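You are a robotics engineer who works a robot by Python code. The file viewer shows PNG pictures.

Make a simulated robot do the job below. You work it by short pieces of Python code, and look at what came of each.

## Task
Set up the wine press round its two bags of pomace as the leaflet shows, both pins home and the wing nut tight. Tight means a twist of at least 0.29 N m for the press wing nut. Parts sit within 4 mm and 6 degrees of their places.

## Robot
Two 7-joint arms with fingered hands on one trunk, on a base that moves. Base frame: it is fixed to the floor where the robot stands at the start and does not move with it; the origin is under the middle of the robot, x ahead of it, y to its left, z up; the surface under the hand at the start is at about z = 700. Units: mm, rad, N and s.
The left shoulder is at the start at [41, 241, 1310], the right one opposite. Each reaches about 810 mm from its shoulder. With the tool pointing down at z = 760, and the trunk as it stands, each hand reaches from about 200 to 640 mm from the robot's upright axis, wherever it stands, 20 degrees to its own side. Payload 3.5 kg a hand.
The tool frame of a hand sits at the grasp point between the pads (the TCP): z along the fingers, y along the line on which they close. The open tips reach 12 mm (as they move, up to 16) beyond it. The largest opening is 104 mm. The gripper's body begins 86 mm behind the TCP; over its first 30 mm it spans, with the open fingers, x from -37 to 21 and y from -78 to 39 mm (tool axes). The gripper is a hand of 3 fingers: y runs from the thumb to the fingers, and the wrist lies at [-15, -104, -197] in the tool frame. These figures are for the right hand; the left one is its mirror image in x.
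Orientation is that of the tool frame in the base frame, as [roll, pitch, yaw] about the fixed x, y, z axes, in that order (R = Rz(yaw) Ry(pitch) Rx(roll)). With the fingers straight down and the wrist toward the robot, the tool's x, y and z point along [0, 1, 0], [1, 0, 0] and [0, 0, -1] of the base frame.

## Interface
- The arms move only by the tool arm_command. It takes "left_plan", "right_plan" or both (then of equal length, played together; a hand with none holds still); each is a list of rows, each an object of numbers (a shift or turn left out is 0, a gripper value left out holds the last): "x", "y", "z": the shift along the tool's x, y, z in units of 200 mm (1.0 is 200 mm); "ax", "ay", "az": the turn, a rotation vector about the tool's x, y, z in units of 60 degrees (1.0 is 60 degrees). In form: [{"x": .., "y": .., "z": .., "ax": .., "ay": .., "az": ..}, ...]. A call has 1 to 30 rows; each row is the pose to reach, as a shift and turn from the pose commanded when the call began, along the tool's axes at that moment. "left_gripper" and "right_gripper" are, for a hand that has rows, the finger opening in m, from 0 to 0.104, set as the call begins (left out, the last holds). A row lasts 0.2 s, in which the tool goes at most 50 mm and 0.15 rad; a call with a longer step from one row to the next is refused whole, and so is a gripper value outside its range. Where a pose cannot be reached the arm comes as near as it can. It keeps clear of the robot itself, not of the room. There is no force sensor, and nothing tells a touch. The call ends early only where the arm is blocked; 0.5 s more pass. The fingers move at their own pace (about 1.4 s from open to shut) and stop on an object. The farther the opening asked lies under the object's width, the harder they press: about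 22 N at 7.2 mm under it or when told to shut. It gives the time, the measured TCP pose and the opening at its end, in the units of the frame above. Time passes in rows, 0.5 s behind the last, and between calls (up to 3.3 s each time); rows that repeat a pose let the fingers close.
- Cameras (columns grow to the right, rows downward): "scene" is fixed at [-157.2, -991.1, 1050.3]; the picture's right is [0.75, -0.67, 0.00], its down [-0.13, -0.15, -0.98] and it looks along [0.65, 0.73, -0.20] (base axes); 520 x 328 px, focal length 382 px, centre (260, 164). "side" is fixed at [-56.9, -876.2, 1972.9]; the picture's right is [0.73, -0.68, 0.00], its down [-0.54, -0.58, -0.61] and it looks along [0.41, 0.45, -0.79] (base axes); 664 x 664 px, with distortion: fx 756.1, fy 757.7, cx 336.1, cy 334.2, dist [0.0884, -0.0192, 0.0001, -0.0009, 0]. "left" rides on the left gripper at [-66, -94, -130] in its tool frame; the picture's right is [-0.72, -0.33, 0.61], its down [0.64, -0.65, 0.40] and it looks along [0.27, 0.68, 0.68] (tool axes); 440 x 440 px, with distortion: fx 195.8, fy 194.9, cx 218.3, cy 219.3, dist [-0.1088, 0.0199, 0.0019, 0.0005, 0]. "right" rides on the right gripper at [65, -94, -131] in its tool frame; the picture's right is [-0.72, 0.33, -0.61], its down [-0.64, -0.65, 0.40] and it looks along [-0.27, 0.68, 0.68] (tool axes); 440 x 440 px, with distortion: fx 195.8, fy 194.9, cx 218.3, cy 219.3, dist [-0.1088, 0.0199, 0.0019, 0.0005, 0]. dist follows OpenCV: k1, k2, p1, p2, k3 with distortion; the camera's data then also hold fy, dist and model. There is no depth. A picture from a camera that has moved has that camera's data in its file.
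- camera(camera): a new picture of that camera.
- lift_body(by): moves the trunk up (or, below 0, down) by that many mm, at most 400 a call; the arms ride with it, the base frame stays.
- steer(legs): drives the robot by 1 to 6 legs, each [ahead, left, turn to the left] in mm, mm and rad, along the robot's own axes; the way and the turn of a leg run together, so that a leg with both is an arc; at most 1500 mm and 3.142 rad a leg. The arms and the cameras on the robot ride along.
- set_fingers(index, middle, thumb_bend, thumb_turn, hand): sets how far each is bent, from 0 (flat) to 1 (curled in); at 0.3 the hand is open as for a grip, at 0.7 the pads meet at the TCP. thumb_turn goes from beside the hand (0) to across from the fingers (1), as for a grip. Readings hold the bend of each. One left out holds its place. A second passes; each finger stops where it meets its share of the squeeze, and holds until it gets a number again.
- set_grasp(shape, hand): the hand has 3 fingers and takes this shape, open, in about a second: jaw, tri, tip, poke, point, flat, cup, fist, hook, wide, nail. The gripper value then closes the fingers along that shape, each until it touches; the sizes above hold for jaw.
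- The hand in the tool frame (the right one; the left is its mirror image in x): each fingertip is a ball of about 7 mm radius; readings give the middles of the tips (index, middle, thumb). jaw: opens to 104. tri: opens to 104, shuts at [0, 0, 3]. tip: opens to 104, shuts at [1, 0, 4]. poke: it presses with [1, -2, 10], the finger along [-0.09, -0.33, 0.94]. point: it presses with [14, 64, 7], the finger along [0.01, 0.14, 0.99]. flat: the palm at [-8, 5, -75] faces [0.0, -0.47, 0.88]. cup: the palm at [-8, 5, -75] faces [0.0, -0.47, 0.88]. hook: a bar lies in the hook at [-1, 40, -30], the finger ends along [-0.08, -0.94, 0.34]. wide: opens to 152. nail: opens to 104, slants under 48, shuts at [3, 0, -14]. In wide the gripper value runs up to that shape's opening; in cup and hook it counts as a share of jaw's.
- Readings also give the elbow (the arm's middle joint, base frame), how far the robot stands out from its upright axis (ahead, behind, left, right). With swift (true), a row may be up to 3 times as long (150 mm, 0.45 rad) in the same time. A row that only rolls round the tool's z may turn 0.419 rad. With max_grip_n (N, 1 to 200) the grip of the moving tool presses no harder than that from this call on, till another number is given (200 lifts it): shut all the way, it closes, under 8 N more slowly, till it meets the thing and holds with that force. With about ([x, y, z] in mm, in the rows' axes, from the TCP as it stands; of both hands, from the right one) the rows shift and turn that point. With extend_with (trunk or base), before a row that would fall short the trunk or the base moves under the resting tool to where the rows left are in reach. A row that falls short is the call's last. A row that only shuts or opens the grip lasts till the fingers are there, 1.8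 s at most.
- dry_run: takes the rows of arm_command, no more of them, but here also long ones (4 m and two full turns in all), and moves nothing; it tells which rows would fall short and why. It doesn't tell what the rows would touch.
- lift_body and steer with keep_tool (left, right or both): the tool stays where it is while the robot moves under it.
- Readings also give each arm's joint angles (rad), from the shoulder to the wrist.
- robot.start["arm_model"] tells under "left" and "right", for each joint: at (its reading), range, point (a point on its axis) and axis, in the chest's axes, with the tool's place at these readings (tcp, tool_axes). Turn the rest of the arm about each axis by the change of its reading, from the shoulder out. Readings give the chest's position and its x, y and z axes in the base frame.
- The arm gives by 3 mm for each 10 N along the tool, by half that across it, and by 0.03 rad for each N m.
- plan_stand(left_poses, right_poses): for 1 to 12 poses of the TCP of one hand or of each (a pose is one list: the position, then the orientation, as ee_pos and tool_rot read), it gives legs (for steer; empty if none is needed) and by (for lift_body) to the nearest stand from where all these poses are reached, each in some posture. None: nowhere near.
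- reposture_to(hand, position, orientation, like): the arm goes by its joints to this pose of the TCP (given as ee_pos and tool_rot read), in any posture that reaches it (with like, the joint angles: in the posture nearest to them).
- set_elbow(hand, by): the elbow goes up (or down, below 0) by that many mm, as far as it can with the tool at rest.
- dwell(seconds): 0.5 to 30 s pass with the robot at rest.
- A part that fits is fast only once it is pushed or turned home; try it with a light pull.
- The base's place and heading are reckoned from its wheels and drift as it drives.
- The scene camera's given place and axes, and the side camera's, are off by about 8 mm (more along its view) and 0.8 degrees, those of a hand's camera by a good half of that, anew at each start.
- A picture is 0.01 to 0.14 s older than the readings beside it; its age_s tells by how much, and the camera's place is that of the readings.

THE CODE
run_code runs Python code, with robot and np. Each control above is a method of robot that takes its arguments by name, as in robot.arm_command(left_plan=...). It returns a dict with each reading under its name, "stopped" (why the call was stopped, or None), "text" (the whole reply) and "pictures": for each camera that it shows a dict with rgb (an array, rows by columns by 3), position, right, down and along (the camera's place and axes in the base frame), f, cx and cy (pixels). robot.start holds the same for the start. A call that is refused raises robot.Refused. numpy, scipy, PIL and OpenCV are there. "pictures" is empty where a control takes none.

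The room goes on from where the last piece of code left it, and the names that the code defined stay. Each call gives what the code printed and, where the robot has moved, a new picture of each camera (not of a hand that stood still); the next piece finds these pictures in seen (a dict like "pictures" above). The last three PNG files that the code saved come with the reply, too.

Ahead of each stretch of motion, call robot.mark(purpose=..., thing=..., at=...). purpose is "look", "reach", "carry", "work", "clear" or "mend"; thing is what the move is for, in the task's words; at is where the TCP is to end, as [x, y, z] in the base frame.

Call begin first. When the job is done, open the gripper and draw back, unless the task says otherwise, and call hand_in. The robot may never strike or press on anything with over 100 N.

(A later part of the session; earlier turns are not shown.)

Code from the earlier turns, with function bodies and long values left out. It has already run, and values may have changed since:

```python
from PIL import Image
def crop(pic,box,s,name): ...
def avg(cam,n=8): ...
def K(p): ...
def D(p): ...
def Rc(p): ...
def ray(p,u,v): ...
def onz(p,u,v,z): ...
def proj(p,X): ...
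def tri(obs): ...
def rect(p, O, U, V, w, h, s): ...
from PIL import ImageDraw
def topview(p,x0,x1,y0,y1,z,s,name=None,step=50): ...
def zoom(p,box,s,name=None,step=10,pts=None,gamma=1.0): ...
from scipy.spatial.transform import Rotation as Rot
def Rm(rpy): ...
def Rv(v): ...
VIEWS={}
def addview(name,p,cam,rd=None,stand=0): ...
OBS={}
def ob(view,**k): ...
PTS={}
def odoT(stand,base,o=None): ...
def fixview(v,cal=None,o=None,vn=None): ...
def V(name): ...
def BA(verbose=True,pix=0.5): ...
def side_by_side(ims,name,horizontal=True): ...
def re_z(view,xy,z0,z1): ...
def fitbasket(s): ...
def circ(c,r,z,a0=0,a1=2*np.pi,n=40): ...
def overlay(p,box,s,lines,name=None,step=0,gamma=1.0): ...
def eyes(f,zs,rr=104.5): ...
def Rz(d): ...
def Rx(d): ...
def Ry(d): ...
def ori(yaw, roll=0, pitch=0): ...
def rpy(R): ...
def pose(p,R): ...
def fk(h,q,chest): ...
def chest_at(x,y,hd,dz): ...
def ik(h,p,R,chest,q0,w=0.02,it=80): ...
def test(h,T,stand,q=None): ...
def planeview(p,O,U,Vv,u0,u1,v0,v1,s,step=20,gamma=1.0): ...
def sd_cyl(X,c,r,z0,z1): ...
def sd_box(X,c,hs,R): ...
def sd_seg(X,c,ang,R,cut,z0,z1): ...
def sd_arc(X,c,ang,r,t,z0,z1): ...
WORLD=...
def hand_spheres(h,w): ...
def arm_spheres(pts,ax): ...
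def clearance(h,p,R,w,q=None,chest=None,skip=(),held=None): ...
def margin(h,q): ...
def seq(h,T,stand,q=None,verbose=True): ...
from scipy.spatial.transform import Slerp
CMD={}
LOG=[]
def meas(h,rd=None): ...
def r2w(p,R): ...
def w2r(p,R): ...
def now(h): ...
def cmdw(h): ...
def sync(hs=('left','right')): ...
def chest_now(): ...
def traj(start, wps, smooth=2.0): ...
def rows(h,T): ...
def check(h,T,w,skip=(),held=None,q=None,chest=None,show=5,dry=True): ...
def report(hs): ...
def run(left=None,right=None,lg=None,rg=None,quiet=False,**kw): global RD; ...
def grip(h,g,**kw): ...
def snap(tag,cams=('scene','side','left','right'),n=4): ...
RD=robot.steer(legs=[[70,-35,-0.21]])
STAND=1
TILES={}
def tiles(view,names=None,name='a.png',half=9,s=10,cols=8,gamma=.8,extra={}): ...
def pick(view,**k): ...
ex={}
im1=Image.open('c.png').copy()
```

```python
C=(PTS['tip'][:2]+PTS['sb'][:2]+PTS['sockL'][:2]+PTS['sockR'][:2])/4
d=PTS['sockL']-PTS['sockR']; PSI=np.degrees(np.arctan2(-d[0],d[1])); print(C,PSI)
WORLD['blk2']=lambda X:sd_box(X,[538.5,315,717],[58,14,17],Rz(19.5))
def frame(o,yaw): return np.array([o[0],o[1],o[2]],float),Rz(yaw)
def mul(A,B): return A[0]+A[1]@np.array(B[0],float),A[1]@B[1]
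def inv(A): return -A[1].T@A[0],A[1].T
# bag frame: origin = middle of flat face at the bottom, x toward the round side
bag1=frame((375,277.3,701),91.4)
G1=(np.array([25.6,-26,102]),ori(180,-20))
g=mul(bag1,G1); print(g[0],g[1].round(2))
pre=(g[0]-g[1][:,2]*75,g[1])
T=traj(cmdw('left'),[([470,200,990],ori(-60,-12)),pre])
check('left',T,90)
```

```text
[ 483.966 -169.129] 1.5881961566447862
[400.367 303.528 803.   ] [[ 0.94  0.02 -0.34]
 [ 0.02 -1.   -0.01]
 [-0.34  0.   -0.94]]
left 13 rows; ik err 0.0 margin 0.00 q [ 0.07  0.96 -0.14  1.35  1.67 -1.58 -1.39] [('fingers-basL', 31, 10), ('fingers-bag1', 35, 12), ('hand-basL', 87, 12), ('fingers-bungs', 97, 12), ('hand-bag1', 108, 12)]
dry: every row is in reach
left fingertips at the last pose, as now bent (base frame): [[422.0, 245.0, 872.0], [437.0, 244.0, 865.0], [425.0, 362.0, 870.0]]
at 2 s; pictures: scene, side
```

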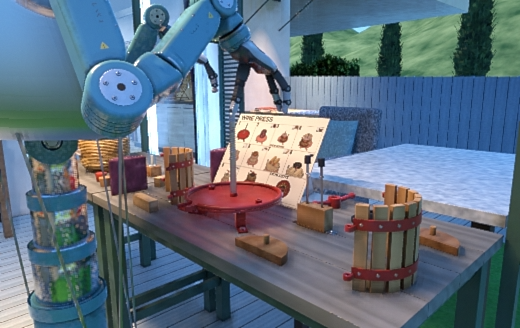

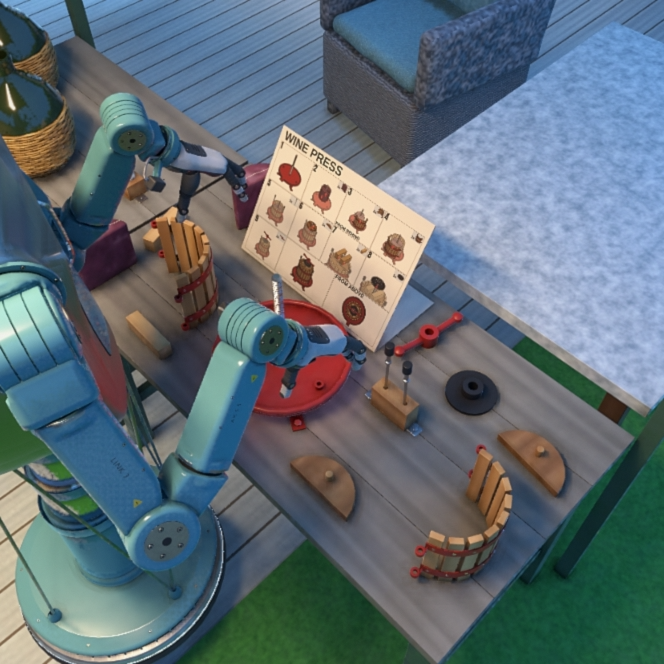

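```python
T=traj(cmdw('left'),[([460,240,985],ori(-62,-13)),pre])
robot.mark(purpose='reach',thing='bag of pomace',at=g[0].round().tolist())
run(left=T,lg=85)
snap('2',['left'])
tiles('L2',name='a.png')
side_by_side([topview(V('L2'),290,460,250,360,822,5,step=10),zoom(V('L2'),(0,0,440,440),2,step=0)],'b.png')
```

```text
left at [427.8 304.5 870.9] off cmd [ 1.8  0.3 -2.6] rot deg [-0.35 -0.07 -0.05] grip 83.9 q [ 0.07  0.78  0.1   1.33  1.44 -1.77 -1.41] elbow [230.8, 387.1, 1096.4]
t 4.7 chest [84.4, -47.3, 1310.3] [60.6, -42.2, -0.212]
at 5 s; pictures: scene, left, side, a.png, b.png
```

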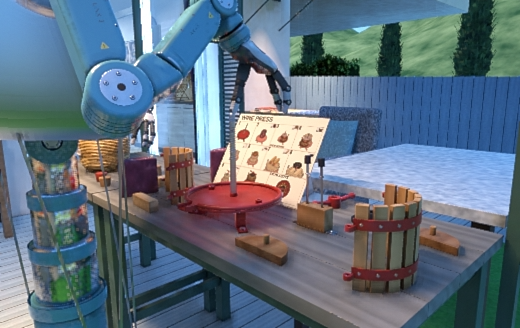

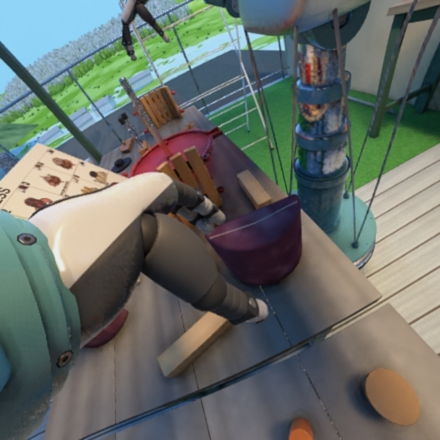

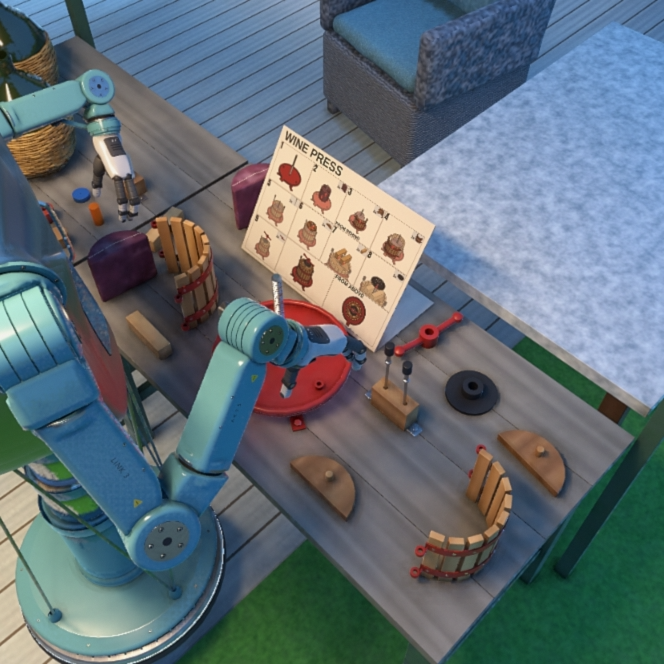

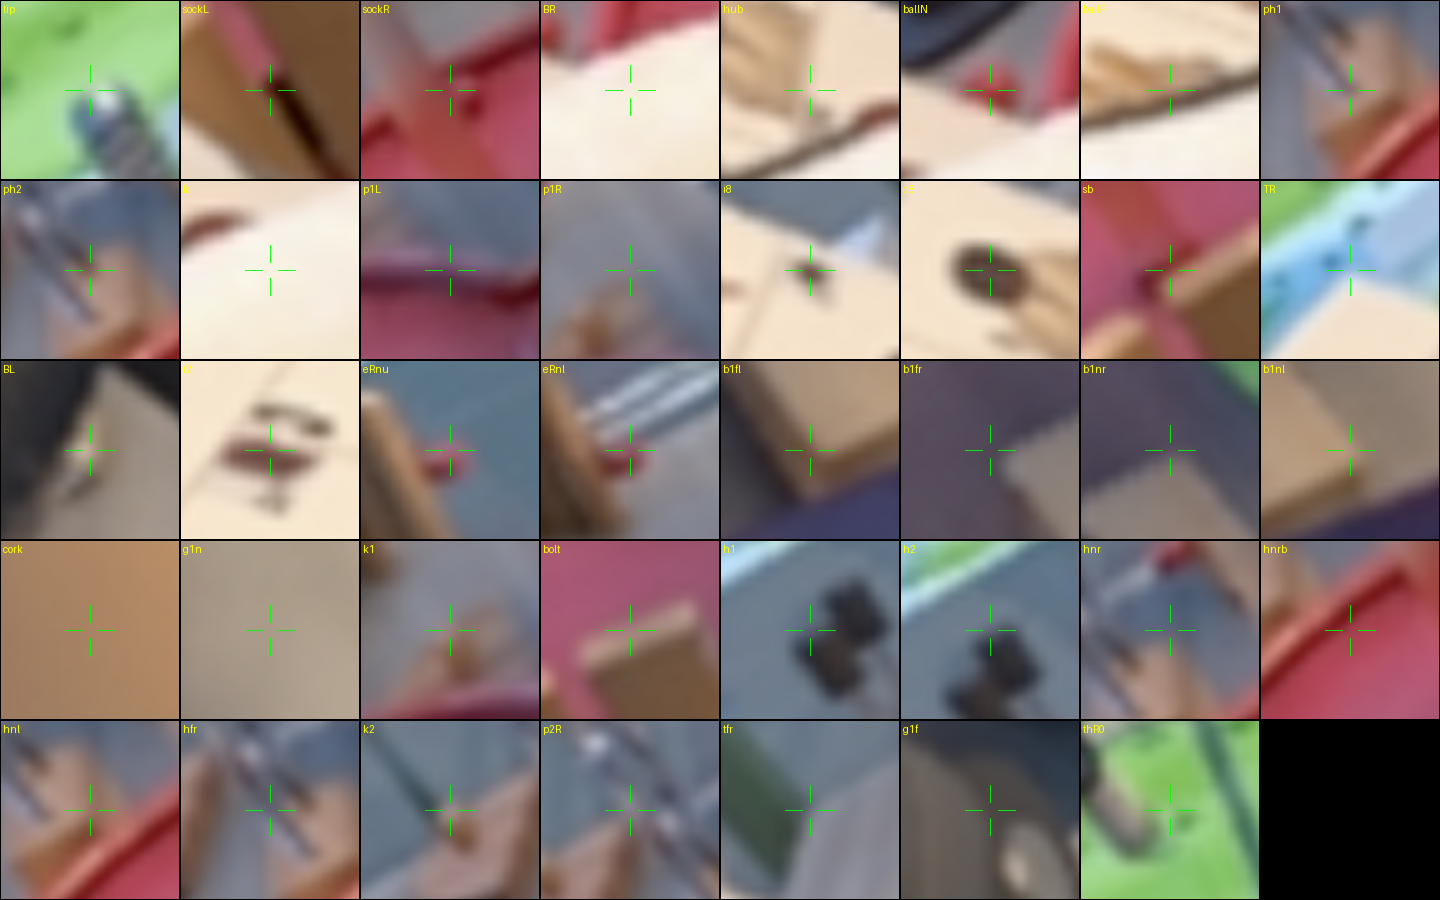

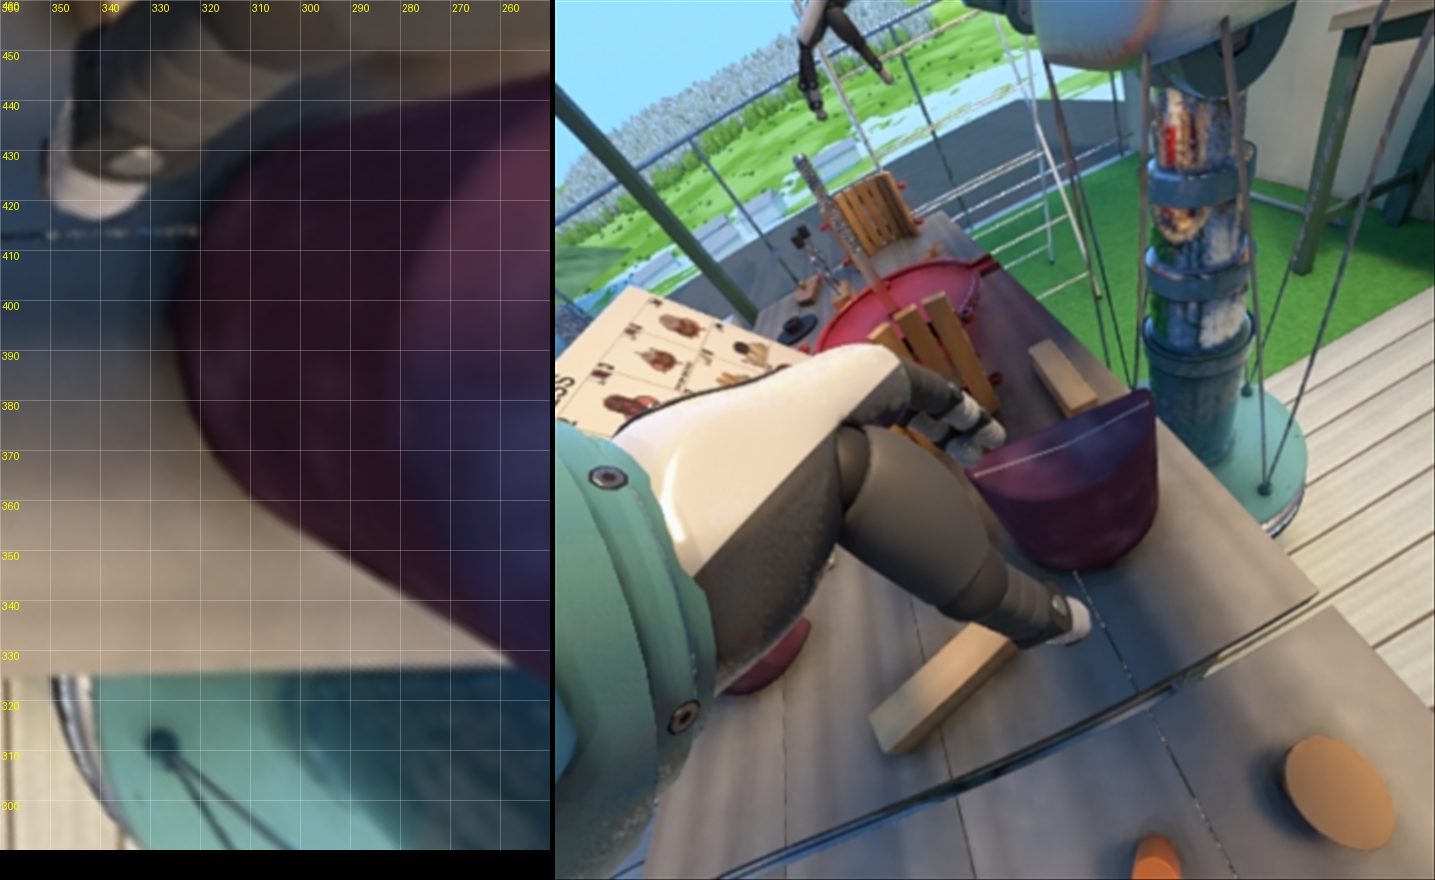

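```python
pick('L2',tip=(95,97),i8=(810,273),d8=(990,276),TR=(1352,277),i2=(269,457),b1fl=(816,456),b1fr=(1000,460),b1nr=(1179,451),b1nl=(1361,456),tfr=(812,808))
snap('2',['side','scene','right'])
BA()
side_by_side([topview(V('L2'),300,480,190,320,823,4.5,step=10),topview(V('Sd2'),300,480,190,320,823,4.5,step=10),topview(V('Sd2'),300,480,190,320,702,4.5,step=10)],'a.png')
dif=np.abs(VIEWS['Sd2']['p']['rgb'].astype(int)-VIEWS['Sd1']['p']['rgb'].astype(int)).clip(0,80)*3
Image.fromarray(dif.astype(np.uint8)).resize((1000,1000)).save('b.png')
side_by_side([zoom(V('Sd2'),(60,190,230,340),5),zoom(V('S2'),(100,130,200,220),8)],'c.png')
```

```text
rms px 0.25 big: [('R0', 'p1L', [1.4, 0.1]), ('L1', 'b1fr', [-0.6, 1.5])]
scene [ 2.2 -1.9 -8.2] [0.28 0.41 0.4 ]
side [-0.1 -5.2  4.3] [ 0.11  0.92 -0.06]
left [-5.6 -0.4  0.2] [-0.3  -0.4   0.14]
right [1.1 3.  4.1] [-0.07  0.01 -0.05]
odo 1 [-0.842  0.96  -0.002]
at 5 s; pictures: a.png, b.png, c.png
```

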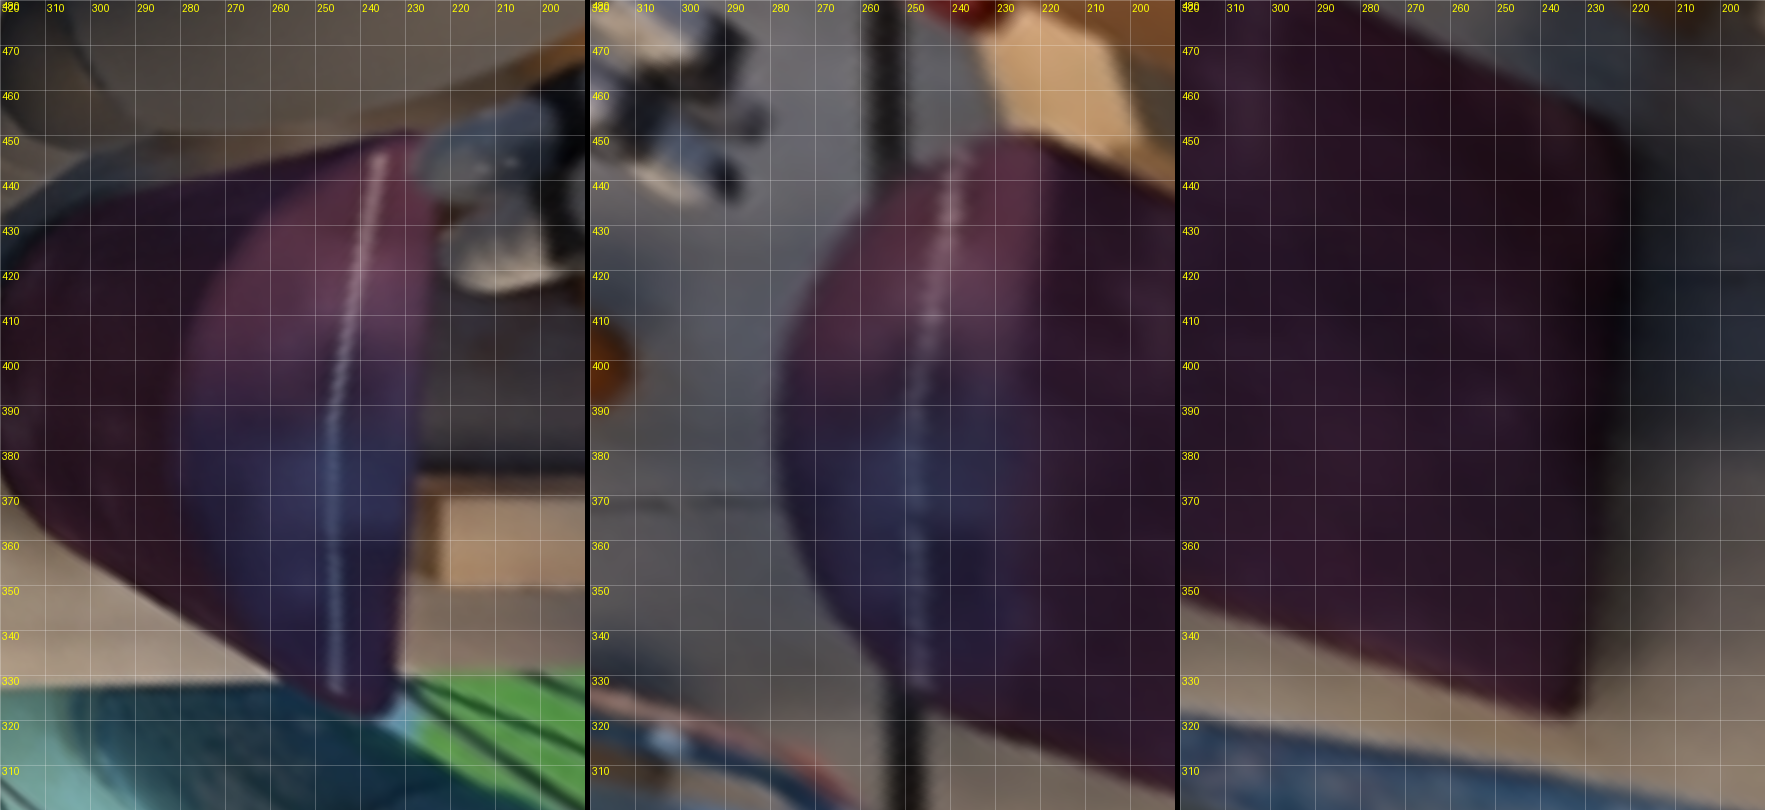

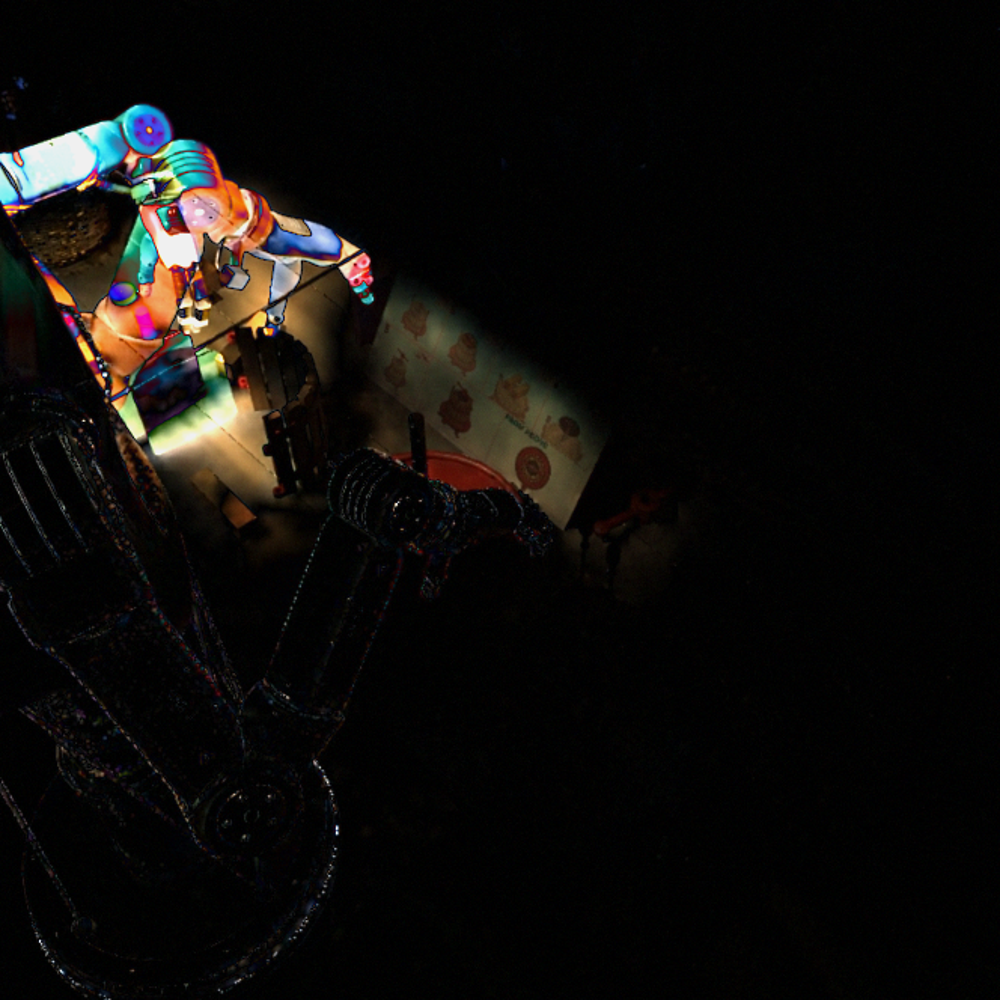

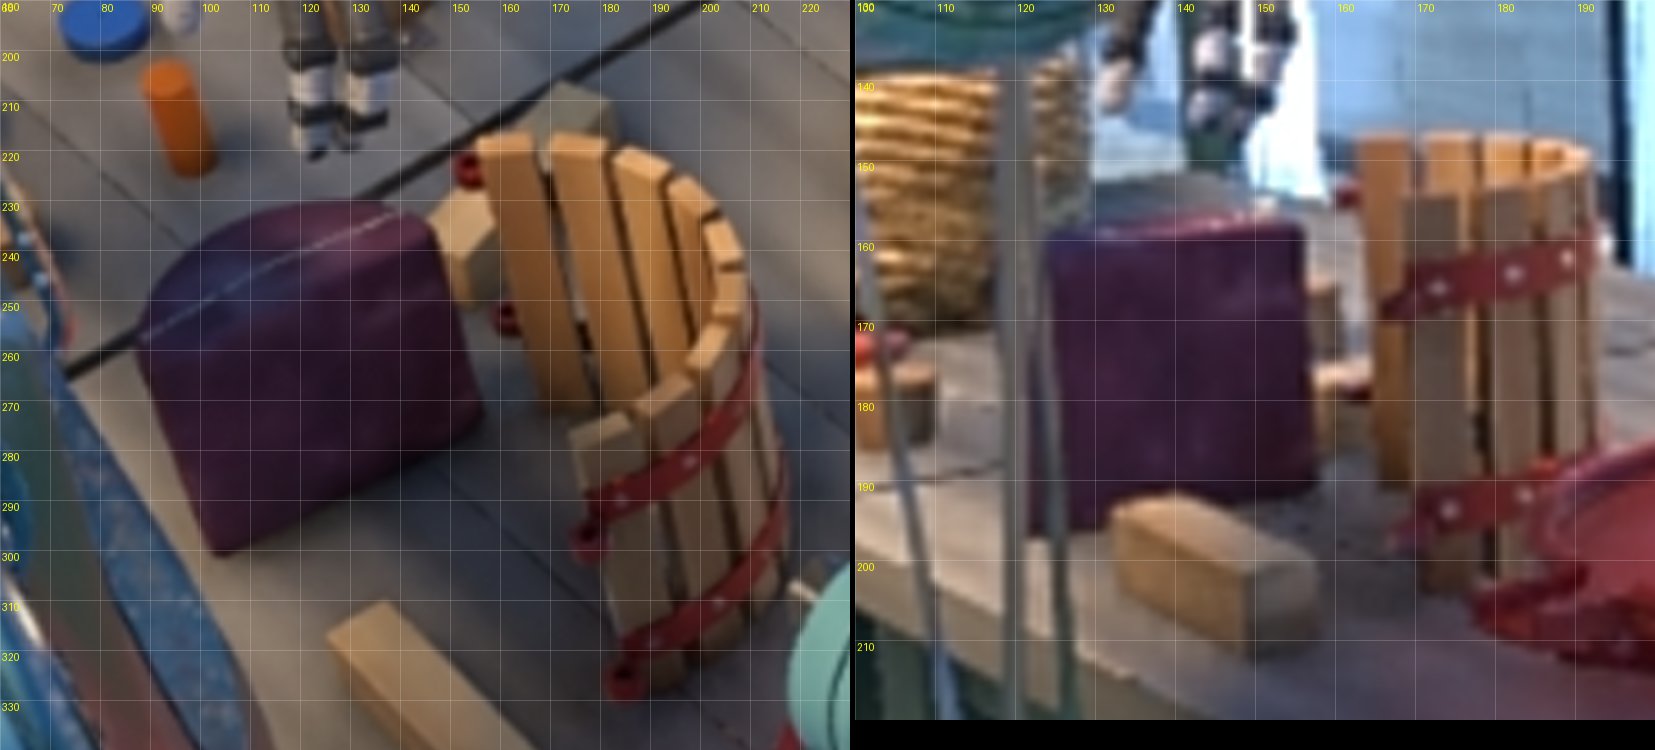

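```python
def seam(obs1,obs2):
    a=tri(obs1);b=tri(obs2);print(a,b);return a[0],b[0]
def uv(view,X): return (V(view),*proj(V(view),X)[0])
a,b=seam([uv('L2',[446,235.5,823]),uv('Sd2',[446,238,823])],[uv('L2',[326.5,245,823]),uv('Sd2',[327,247.5,823])])
bag1=frame((385.2,225.8,701),85.5)
WORLD['bag1']=lambda X:sd_seg(X,(384.3,214.8),85.5,67,11,700,824)
g=mul(bag1,G1); print(g[0])
sync(['left'])
T=traj(cmdw('left'),[(g[0]-g[1][:,2]*62,g[1],28),(g[0],g[1],22)])
check('left',T,85,dry=False)
```

```text
(array([445.644, 236.659, 824.347]), [0.1, 0.1]) (array([326.859, 246.061, 824.295]), [0.2, 0.2])
[413.128 249.281 803.   ]
left 7 rows; ik err 0.0 margin 0.29 q [ 0.17  0.82 -0.37  1.25  1.57 -1.47 -1.48] [('hand-basL', -2, 6), ('fingers-basL', 3, 6), ('fingers-bag1', 13, 6), ('hand-bag1', 33, 6), ('fingers-blk2', 85, 6)]
at 5 s; pictures: none, as the robot has not moved
```

```python
ZT=760.5
frontbag=frame((*(C+12*np.array([np.cos(np.radians(PSI+180)),np.sin(np.radians(PSI+180))])),ZT),PSI+180)
WORLD['spindle']=lambda X:sd_cyl(X,C,9,759,993)
for roll in(-8,-11,-14):
    G1=(np.array([25.6,-26,105]),ori(180,roll)); g=mul(bag1,G1); gp=mul(frontbag,G1)
    c1=clearance('left',*g,75); c2=clearance('left',*gp,52); c3=clearance('left',*gp,64)
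    print(roll,[round(c1[(k,'basL')]) for k in('hand','fingers')],[round(c2[(k,'spindle')],1) for k in('hand','fingers')],[round(c3[(k,'spindle')],1) for k in('hand','fingers')])
```

```text
-8 [16, 18] [9.6, 2.4] [9.6, 3.2]
-11 [12, 15] [13.7, 3.1] [13.7, 3.6]
-14 [8, 12] [17.7, 3.8] [17.7, 3.5]
at 5 s; pictures: none, as the robot has not moved
```

```python
G1=(np.array([25.6,-26,105]),ori(180,-10)); g=mul(bag1,G1)
T=traj(cmdw('left'),[(g[0]-g[1][:,2]*52,g[1],28),(g[0],g[1],22)])
check('left',T,85,dry=False)
robot.mark(purpose='reach',thing='bag of pomace',at=g[0].round().tolist())
run(left=T)
snap('3',['left'])
grip('left',0); print(RD['left_fingertips'],RD['left_bend'])
snap('4',['left','side','scene'])
```

```text
left 7 rows; ik err 0.0 margin 0.30 q [-0.02  0.83 -0.2   1.45  1.52 -1.36 -1.51] [('fingers-bag1', 13, 6), ('hand-basL', 14, 6), ('fingers-basL', 16, 6), ('hand-bag1', 43, 6), ('fingers-blk2', 87, 6)]
STOPPED stopped in row 7 (left hand): the arm was blocked; the commanded pose is now the measured one
left at [418.5 243.2 836. ] off cmd [ 5.3 -6.1 30. ] rot deg [-4.4  -1.83 -0.44] grip 83.0 q [-0.06  0.67  0.09  1.51  1.4  -1.59 -1.54] elbow [198.6, 368.5, 1070.3]
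t 7.5 chest [84.2, -47.3, 1310.1] [60.6, -42.2, -0.212]
left at [418.4 246.1 836.7] off cmd [ 5.3 -3.2 30.7] rot deg [-3.72 -1.26 -0.29] grip 0.0 q [-0.06  0.68  0.09  1.52  1.4  -1.59 -1.53] elbow [197.4, 368.5, 1076.3]
t 11.0 chest [85.9, -47.8, 1310.9] [60.6, -42.1, -0.212]
[[-6.4, 3.8, 3.3], [11.2, 4.1, 3.4], [0.1, -5.7, 2.0]] [0.7, 0.71, 0.7, 1.0]
at 11 s; pictures: scene, left, side
```

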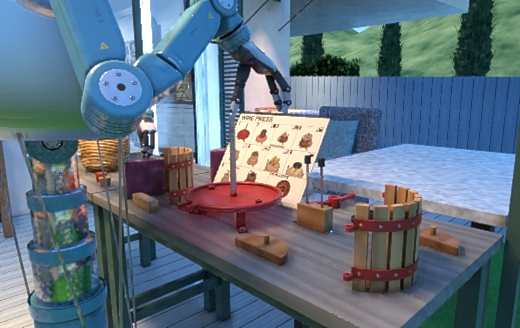

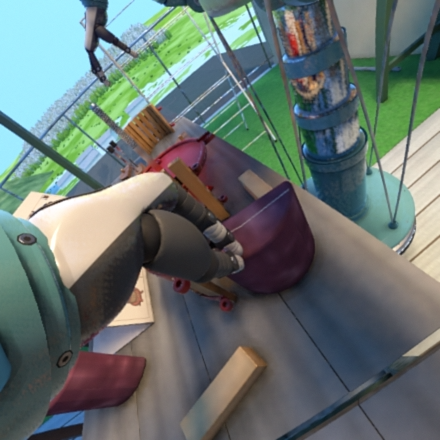

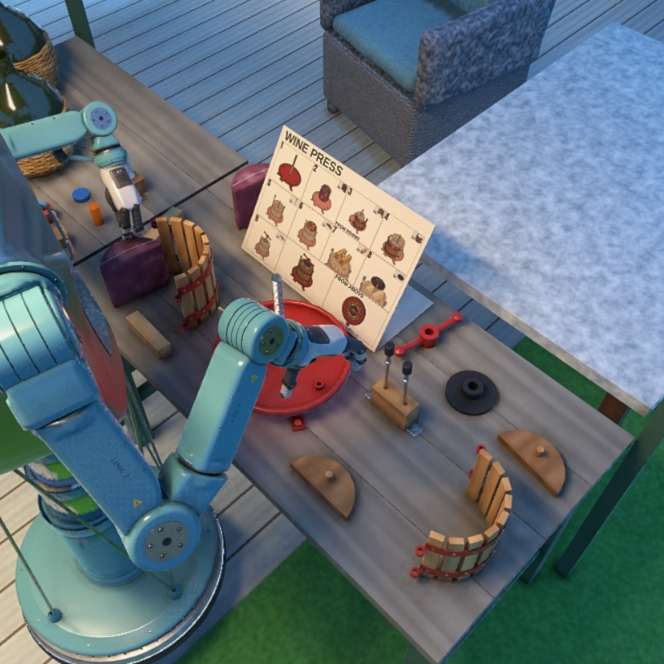

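```python
print(LOG[-2]); sync(['left'])
side_by_side([zoom(V('L3'),(140,110,360,330),4,step=0),zoom(V('L4'),(140,110,360,330),4,step=0)],'a.png')
side_by_side([topview(V('L4'),300,500,140,290,824.3,4,step=10),topview(V('Sd4'),300,500,140,290,824.3,4,step=10),topview(V('Sd4'),300,500,140,290,702,4,step=10)],'b.png')
side_by_side([zoom(V('Sd4'),(60,190,230,340),5),zoom(V('S4'),(100,130,200,220),8)],'c.png')
```

```text
time: 7.5
left_ee_pos: [418.8, 242.9, 836.0]
left_tool_rot: [3.067, 0.136, -0.096]
left_grip_width: 83.0
left_shape: jaw
left_bend: [0.39, 0.39, 0.39, 0.98]
left_fingertips: [[-6.2, 47.6, 3.8], [12.1, 47.5, 5.3], [0.2, -49.0, 3.5]]
left_joint angles: [-0.061, 0.672, 0.093, 1.511, 1.403, -1.587, -1.545]
left_elbow: [198.6, 368.5, 1070.3]
right_ee_pos: [389.6, -383.3, 1015.0]
right_tool_rot: [-3.14, 0.001, 1.356]
right_grip_width: 103.8
right_shape: jaw
right_bend: [0.3, 0.3, 0.3, 0.97]
right_fingertips: [[5.9, 58.1, 3.4], [-10.4, 59.0, 3.9], [0.4, -58.9, 2.0]]
right_joint angles: [0.12, 0.454, -0.058, 2.393, 0.344, -1.731, 0.368]
right_elbow: [69.7, -424.2, 1040.9]
left joints allow a turn about the tool's z of: [2.094, -1.92]
trunk travel left (down, up): [-405.0, 349.0]
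robot x, y, heading: [60.6, -42.2, -0.212]
stands out: [467.0, 240.0, 532.0, 438.0]
chest position: [84.2, -47.3, 1310.1]
chest axes: [[0.9752, -0.2132, -0.0588], [0.2136, 0.9769, 0.0001], [0.0574, -0.0126, 0.9983]]
stopped in row 7 (left hand): the arm was blocked; the commanded pose is now the measured one
at 11 s; pictures: a.png, b.png, c.png
```

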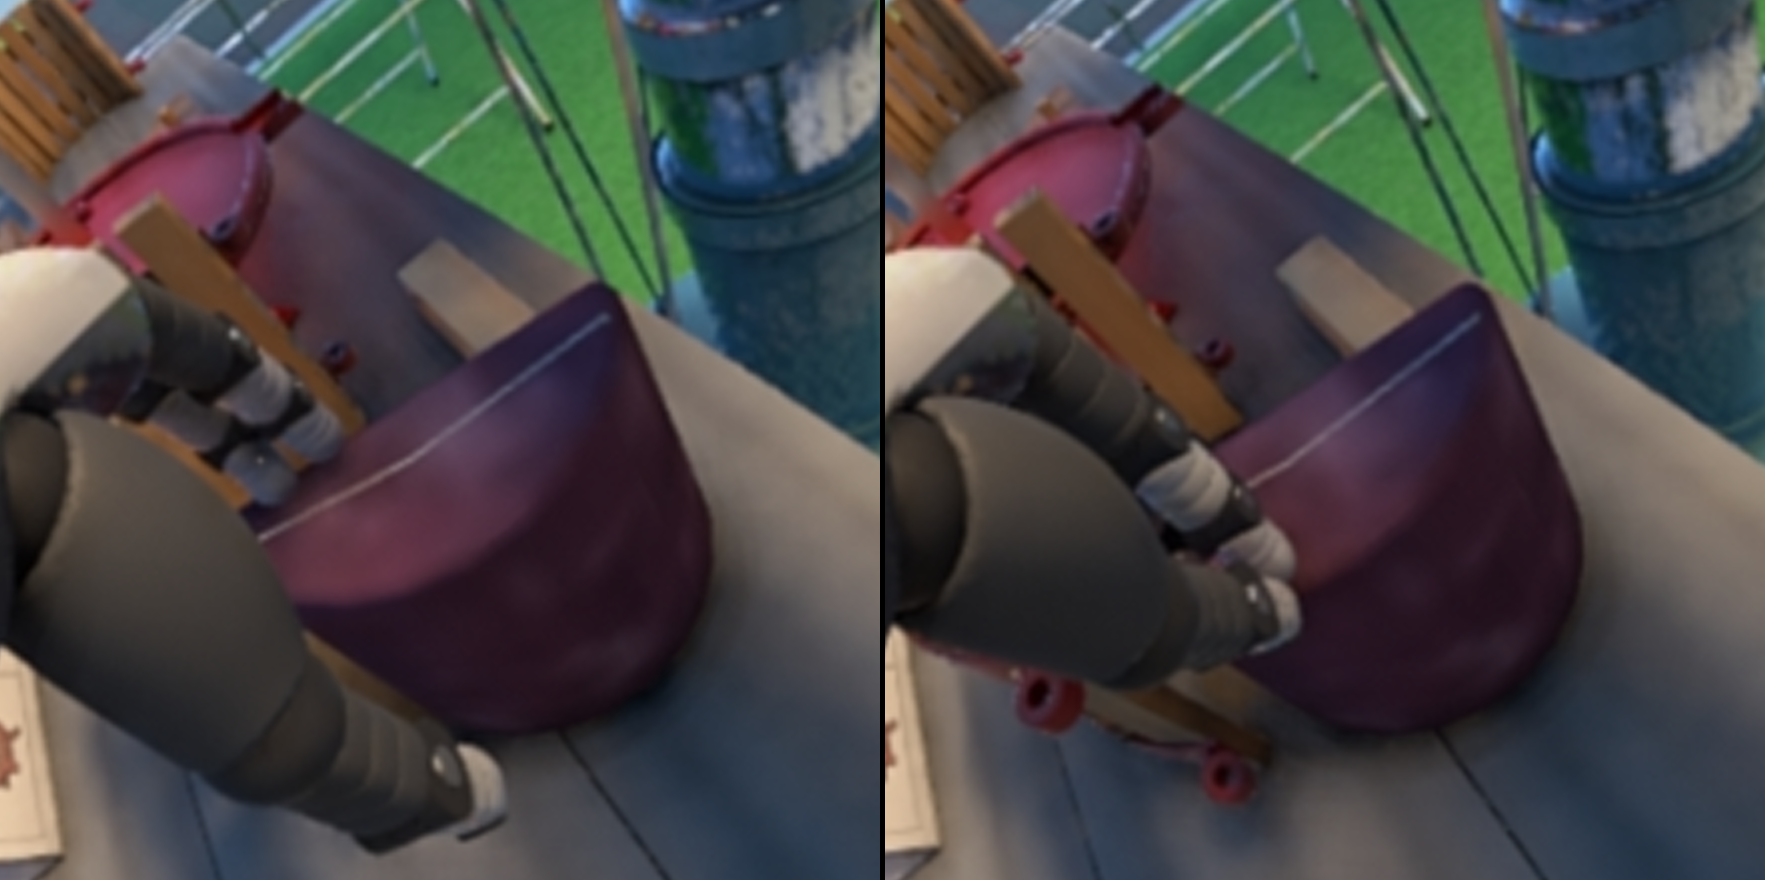

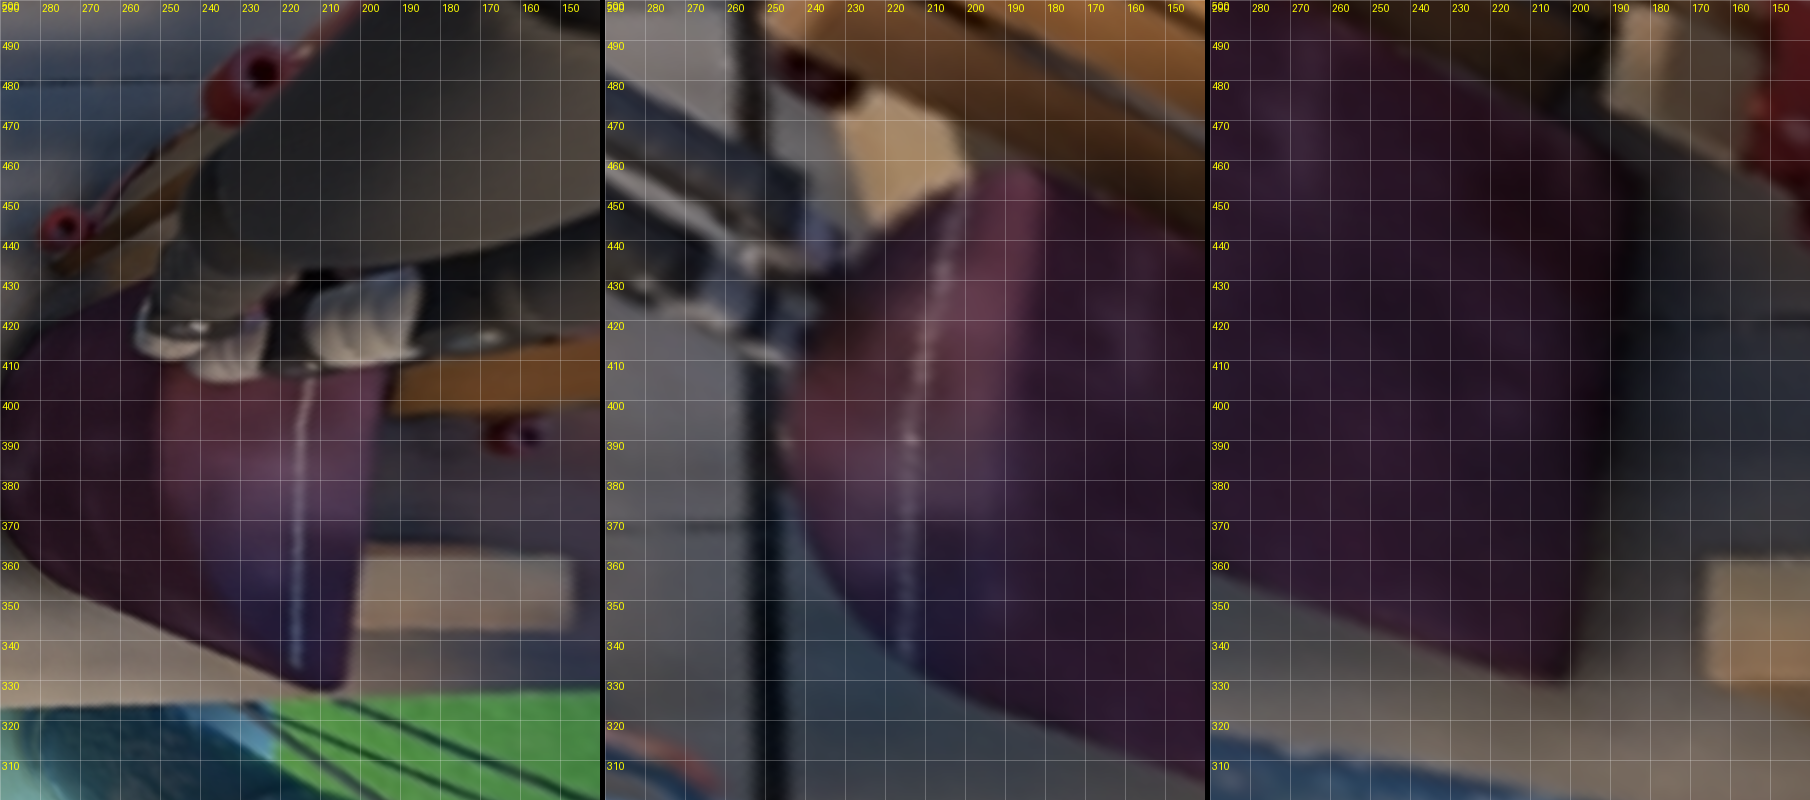

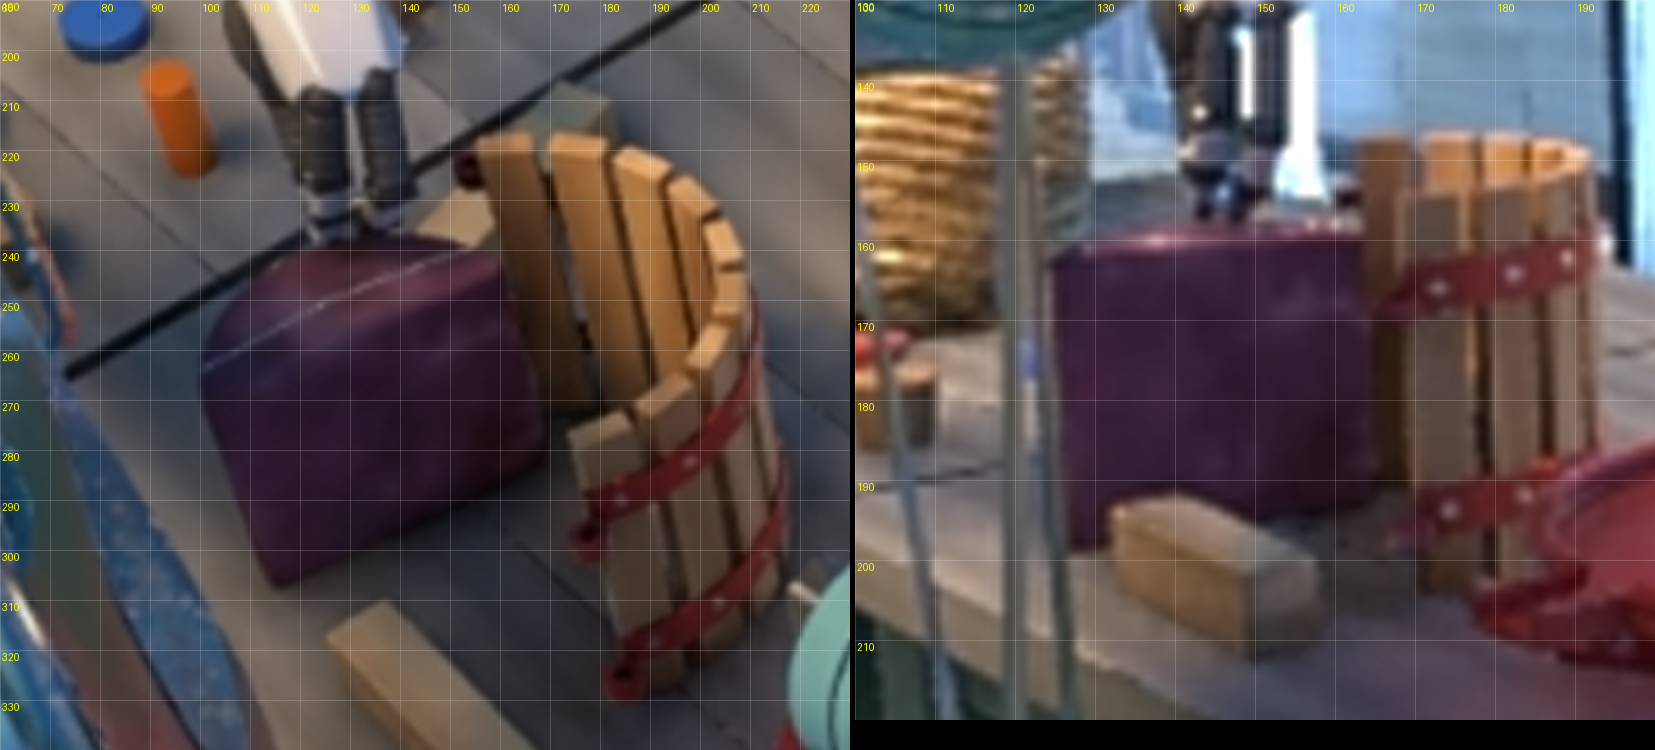

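```python
print(onz(V('L3'),140+609/4,110+316/4,824.3),onz(V('L4'),140+(1479-885)/4,110+315/4,824.3))
bag1=frame((391.4,192.9,701),83.1)
WORLD['bag1']=lambda X:sd_seg(X,(390.1,182),83.1,67,11,700,824)
for roll in(-4,-7,-10):
    G1=(np.array([25.6,-26,105]),ori(180,roll)); g=mul(bag1,G1); gp=mul(frontbag,G1)
    c1=clearance('left',*g,78); c2=clearance('left',*gp,52); c3=clearance('left',*gp,64)
    print(roll,[round(c1[(k,'basL')]) for k in('hand','fingers')],[round(c2[(k,'spindle')],1) for k in('hand','fingers')],[round(c3[(k,'spindle')],1) for k in('hand','fingers')])
```

```text
[333.168 218.183 824.3  ] [333.362 216.301 824.3  ]
-4 [22, 33] [4.3, -0.2] [4.3, -0.2]
-7 [19, 31] [8.3, 2.1] [8.3, 3.0]
-10 [16, 29] [12.3, 2.9] [12.3, 3.6]
at 11 s; pictures: none, as the robot has not moved
```

```python
G1=(np.array([25.6,-26,105]),ori(180,-10)); g=mul(bag1,G1)
p0,R0_=cmdw('left')
T=traj((p0,R0_),[(p0+[1,-3,14],R0_,14),(g[0]-g[1][:,2]*44,g[1],12)])
check('left',T,60,dry=False)
robot.mark(purpose='mend',thing='bag of pomace',at=g[0].round().tolist())
run(left=T,lg=80)
snap('5',['left','side'])
side_by_side([topview(V('L5'),300,500,140,290,824.3,4,step=10),topview(V('Sd5'),300,500,140,290,824.3,4,step=10)],'b.png')
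```

```text
left 6 rows; ik err 0.0 margin 0.45 q [ 0.04  0.83 -0.2   1.59  1.49 -1.44 -1.36] [('fingers-bag1', 6, 0), ('fingers-basL', 23, 0), ('hand-basL', 45, 0), ('hand-bag1', 80, 0), ('fingers-blk2', 112, 0)]
left at [427.6 214.5 848.8] off cmd [-0.2  0.2 -0.5] rot deg [-0.02  0.09 -0.3 ] grip 81.9 q [ 0.02  0.66 -0.01  1.59  1.32 -1.62 -1.39] elbow [214.1, 358.4, 1068.5]
t 12.5 chest [85.8, -47.9, 1311.0] [60.6, -42.2, -0.212]
at 13 s; pictures: scene, left, side, b.png
```

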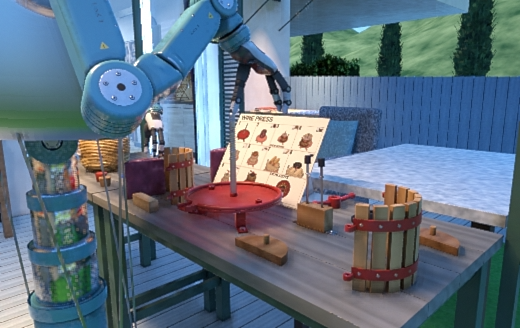

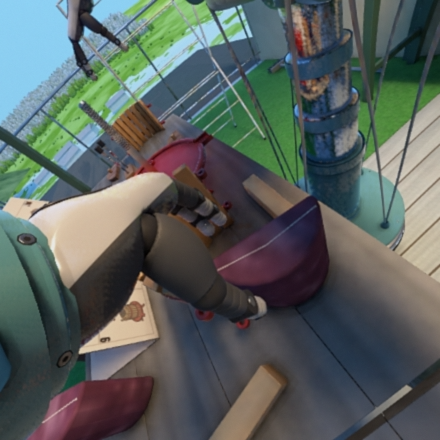

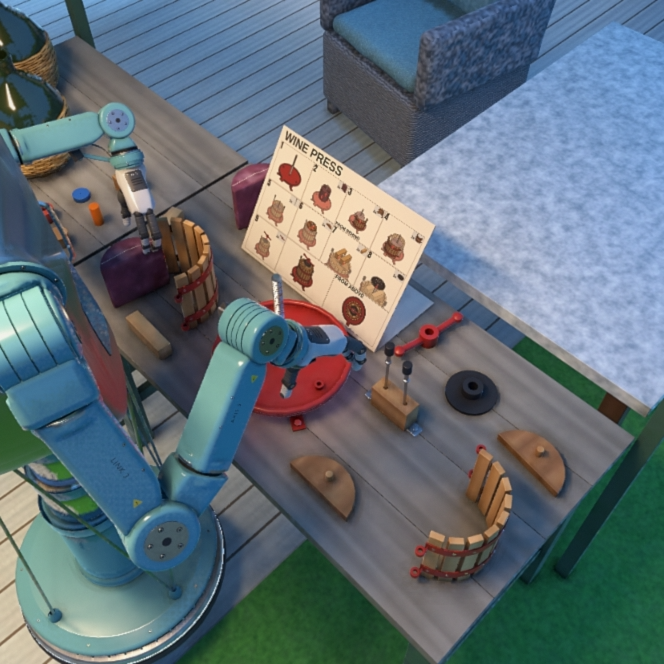

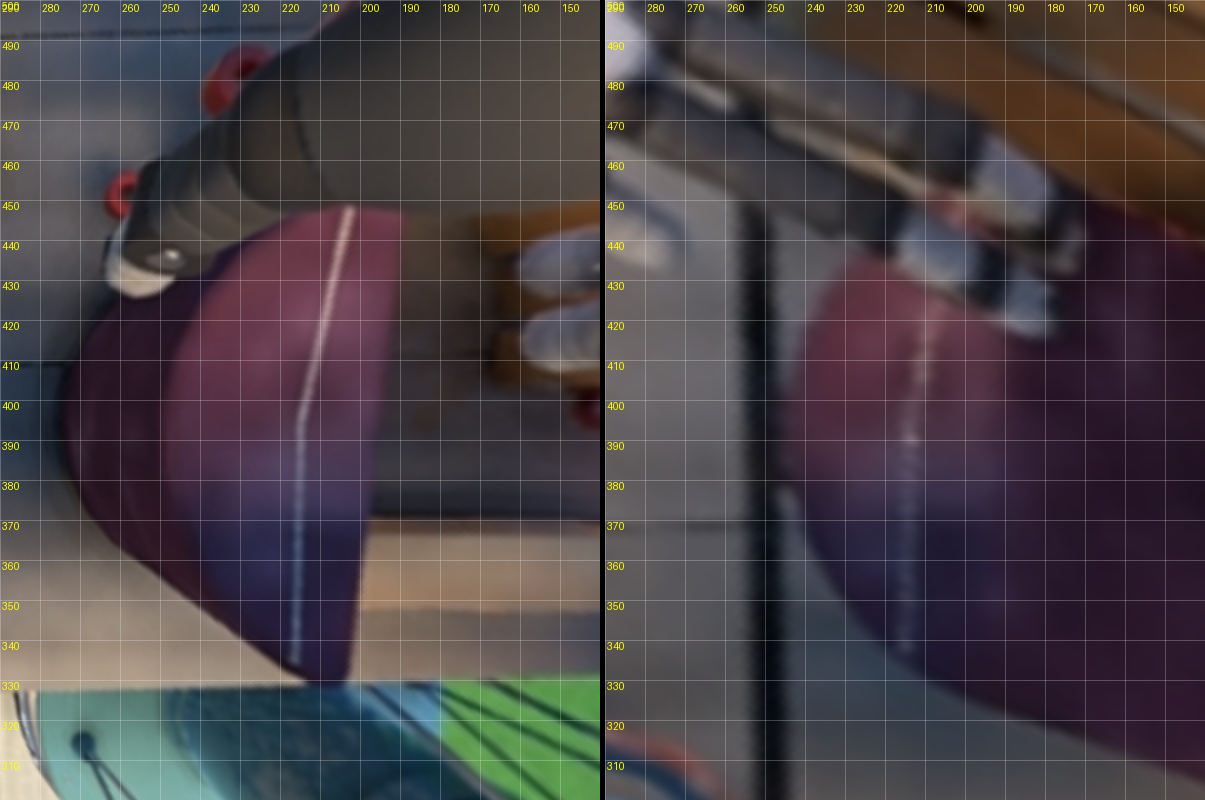

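```python
bag1=frame((392,193.6,701),83.1); g=mul(bag1,G1)
T=traj(cmdw('left'),[(g[0],g[1],20)])
robot.mark(purpose='reach',thing='bag of pomace',at=g[0].round().tolist())
run(left=T)
if not RD['stopped']:
    grip('left',0); print(RD['left_fingertips'],RD['left_bend'])
    snap('6',['left','side'])
    side_by_side([topview(V('L6'),300,500,140,290,824.3,4,step=10),topview(V('Sd6'),300,500,140,290,824.3,4,step=10)],'b.png')
```

```text
left at [420.9 215.1 803.9] off cmd [ 0.  -0.8 -2.1] rot deg [-0.12  0.22 -0.28] grip 81.9 q [ 0.03  0.62 -0.06  1.46  1.28 -1.54 -1.5 ] elbow [214.2, 349.4, 1062.1]
t 13.8 chest [85.9, -47.9, 1310.9] [60.6, -42.2, -0.212]
left at [420.5 215.1 804.2] off cmd [-0.4 -0.8 -1.8] rot deg [-0.13  0.1  -0.28] grip 44.0 q [ 0.02  0.62 -0.06  1.46  1.28 -1.54 -1.5 ] elbow [214.2, 349.4, 1062.1]
t 15.9 chest [85.9, -48.1, 1311.0] [60.6, -42.2, -0.212]
[[-4.9, 28.3, 3.4], [10.6, 28.5, 4.1], [1.4, -33.4, 2.9]] [0.53, 0.53, 0.52, 1.0]
at 16 s; pictures: scene, left, side, b.png
```

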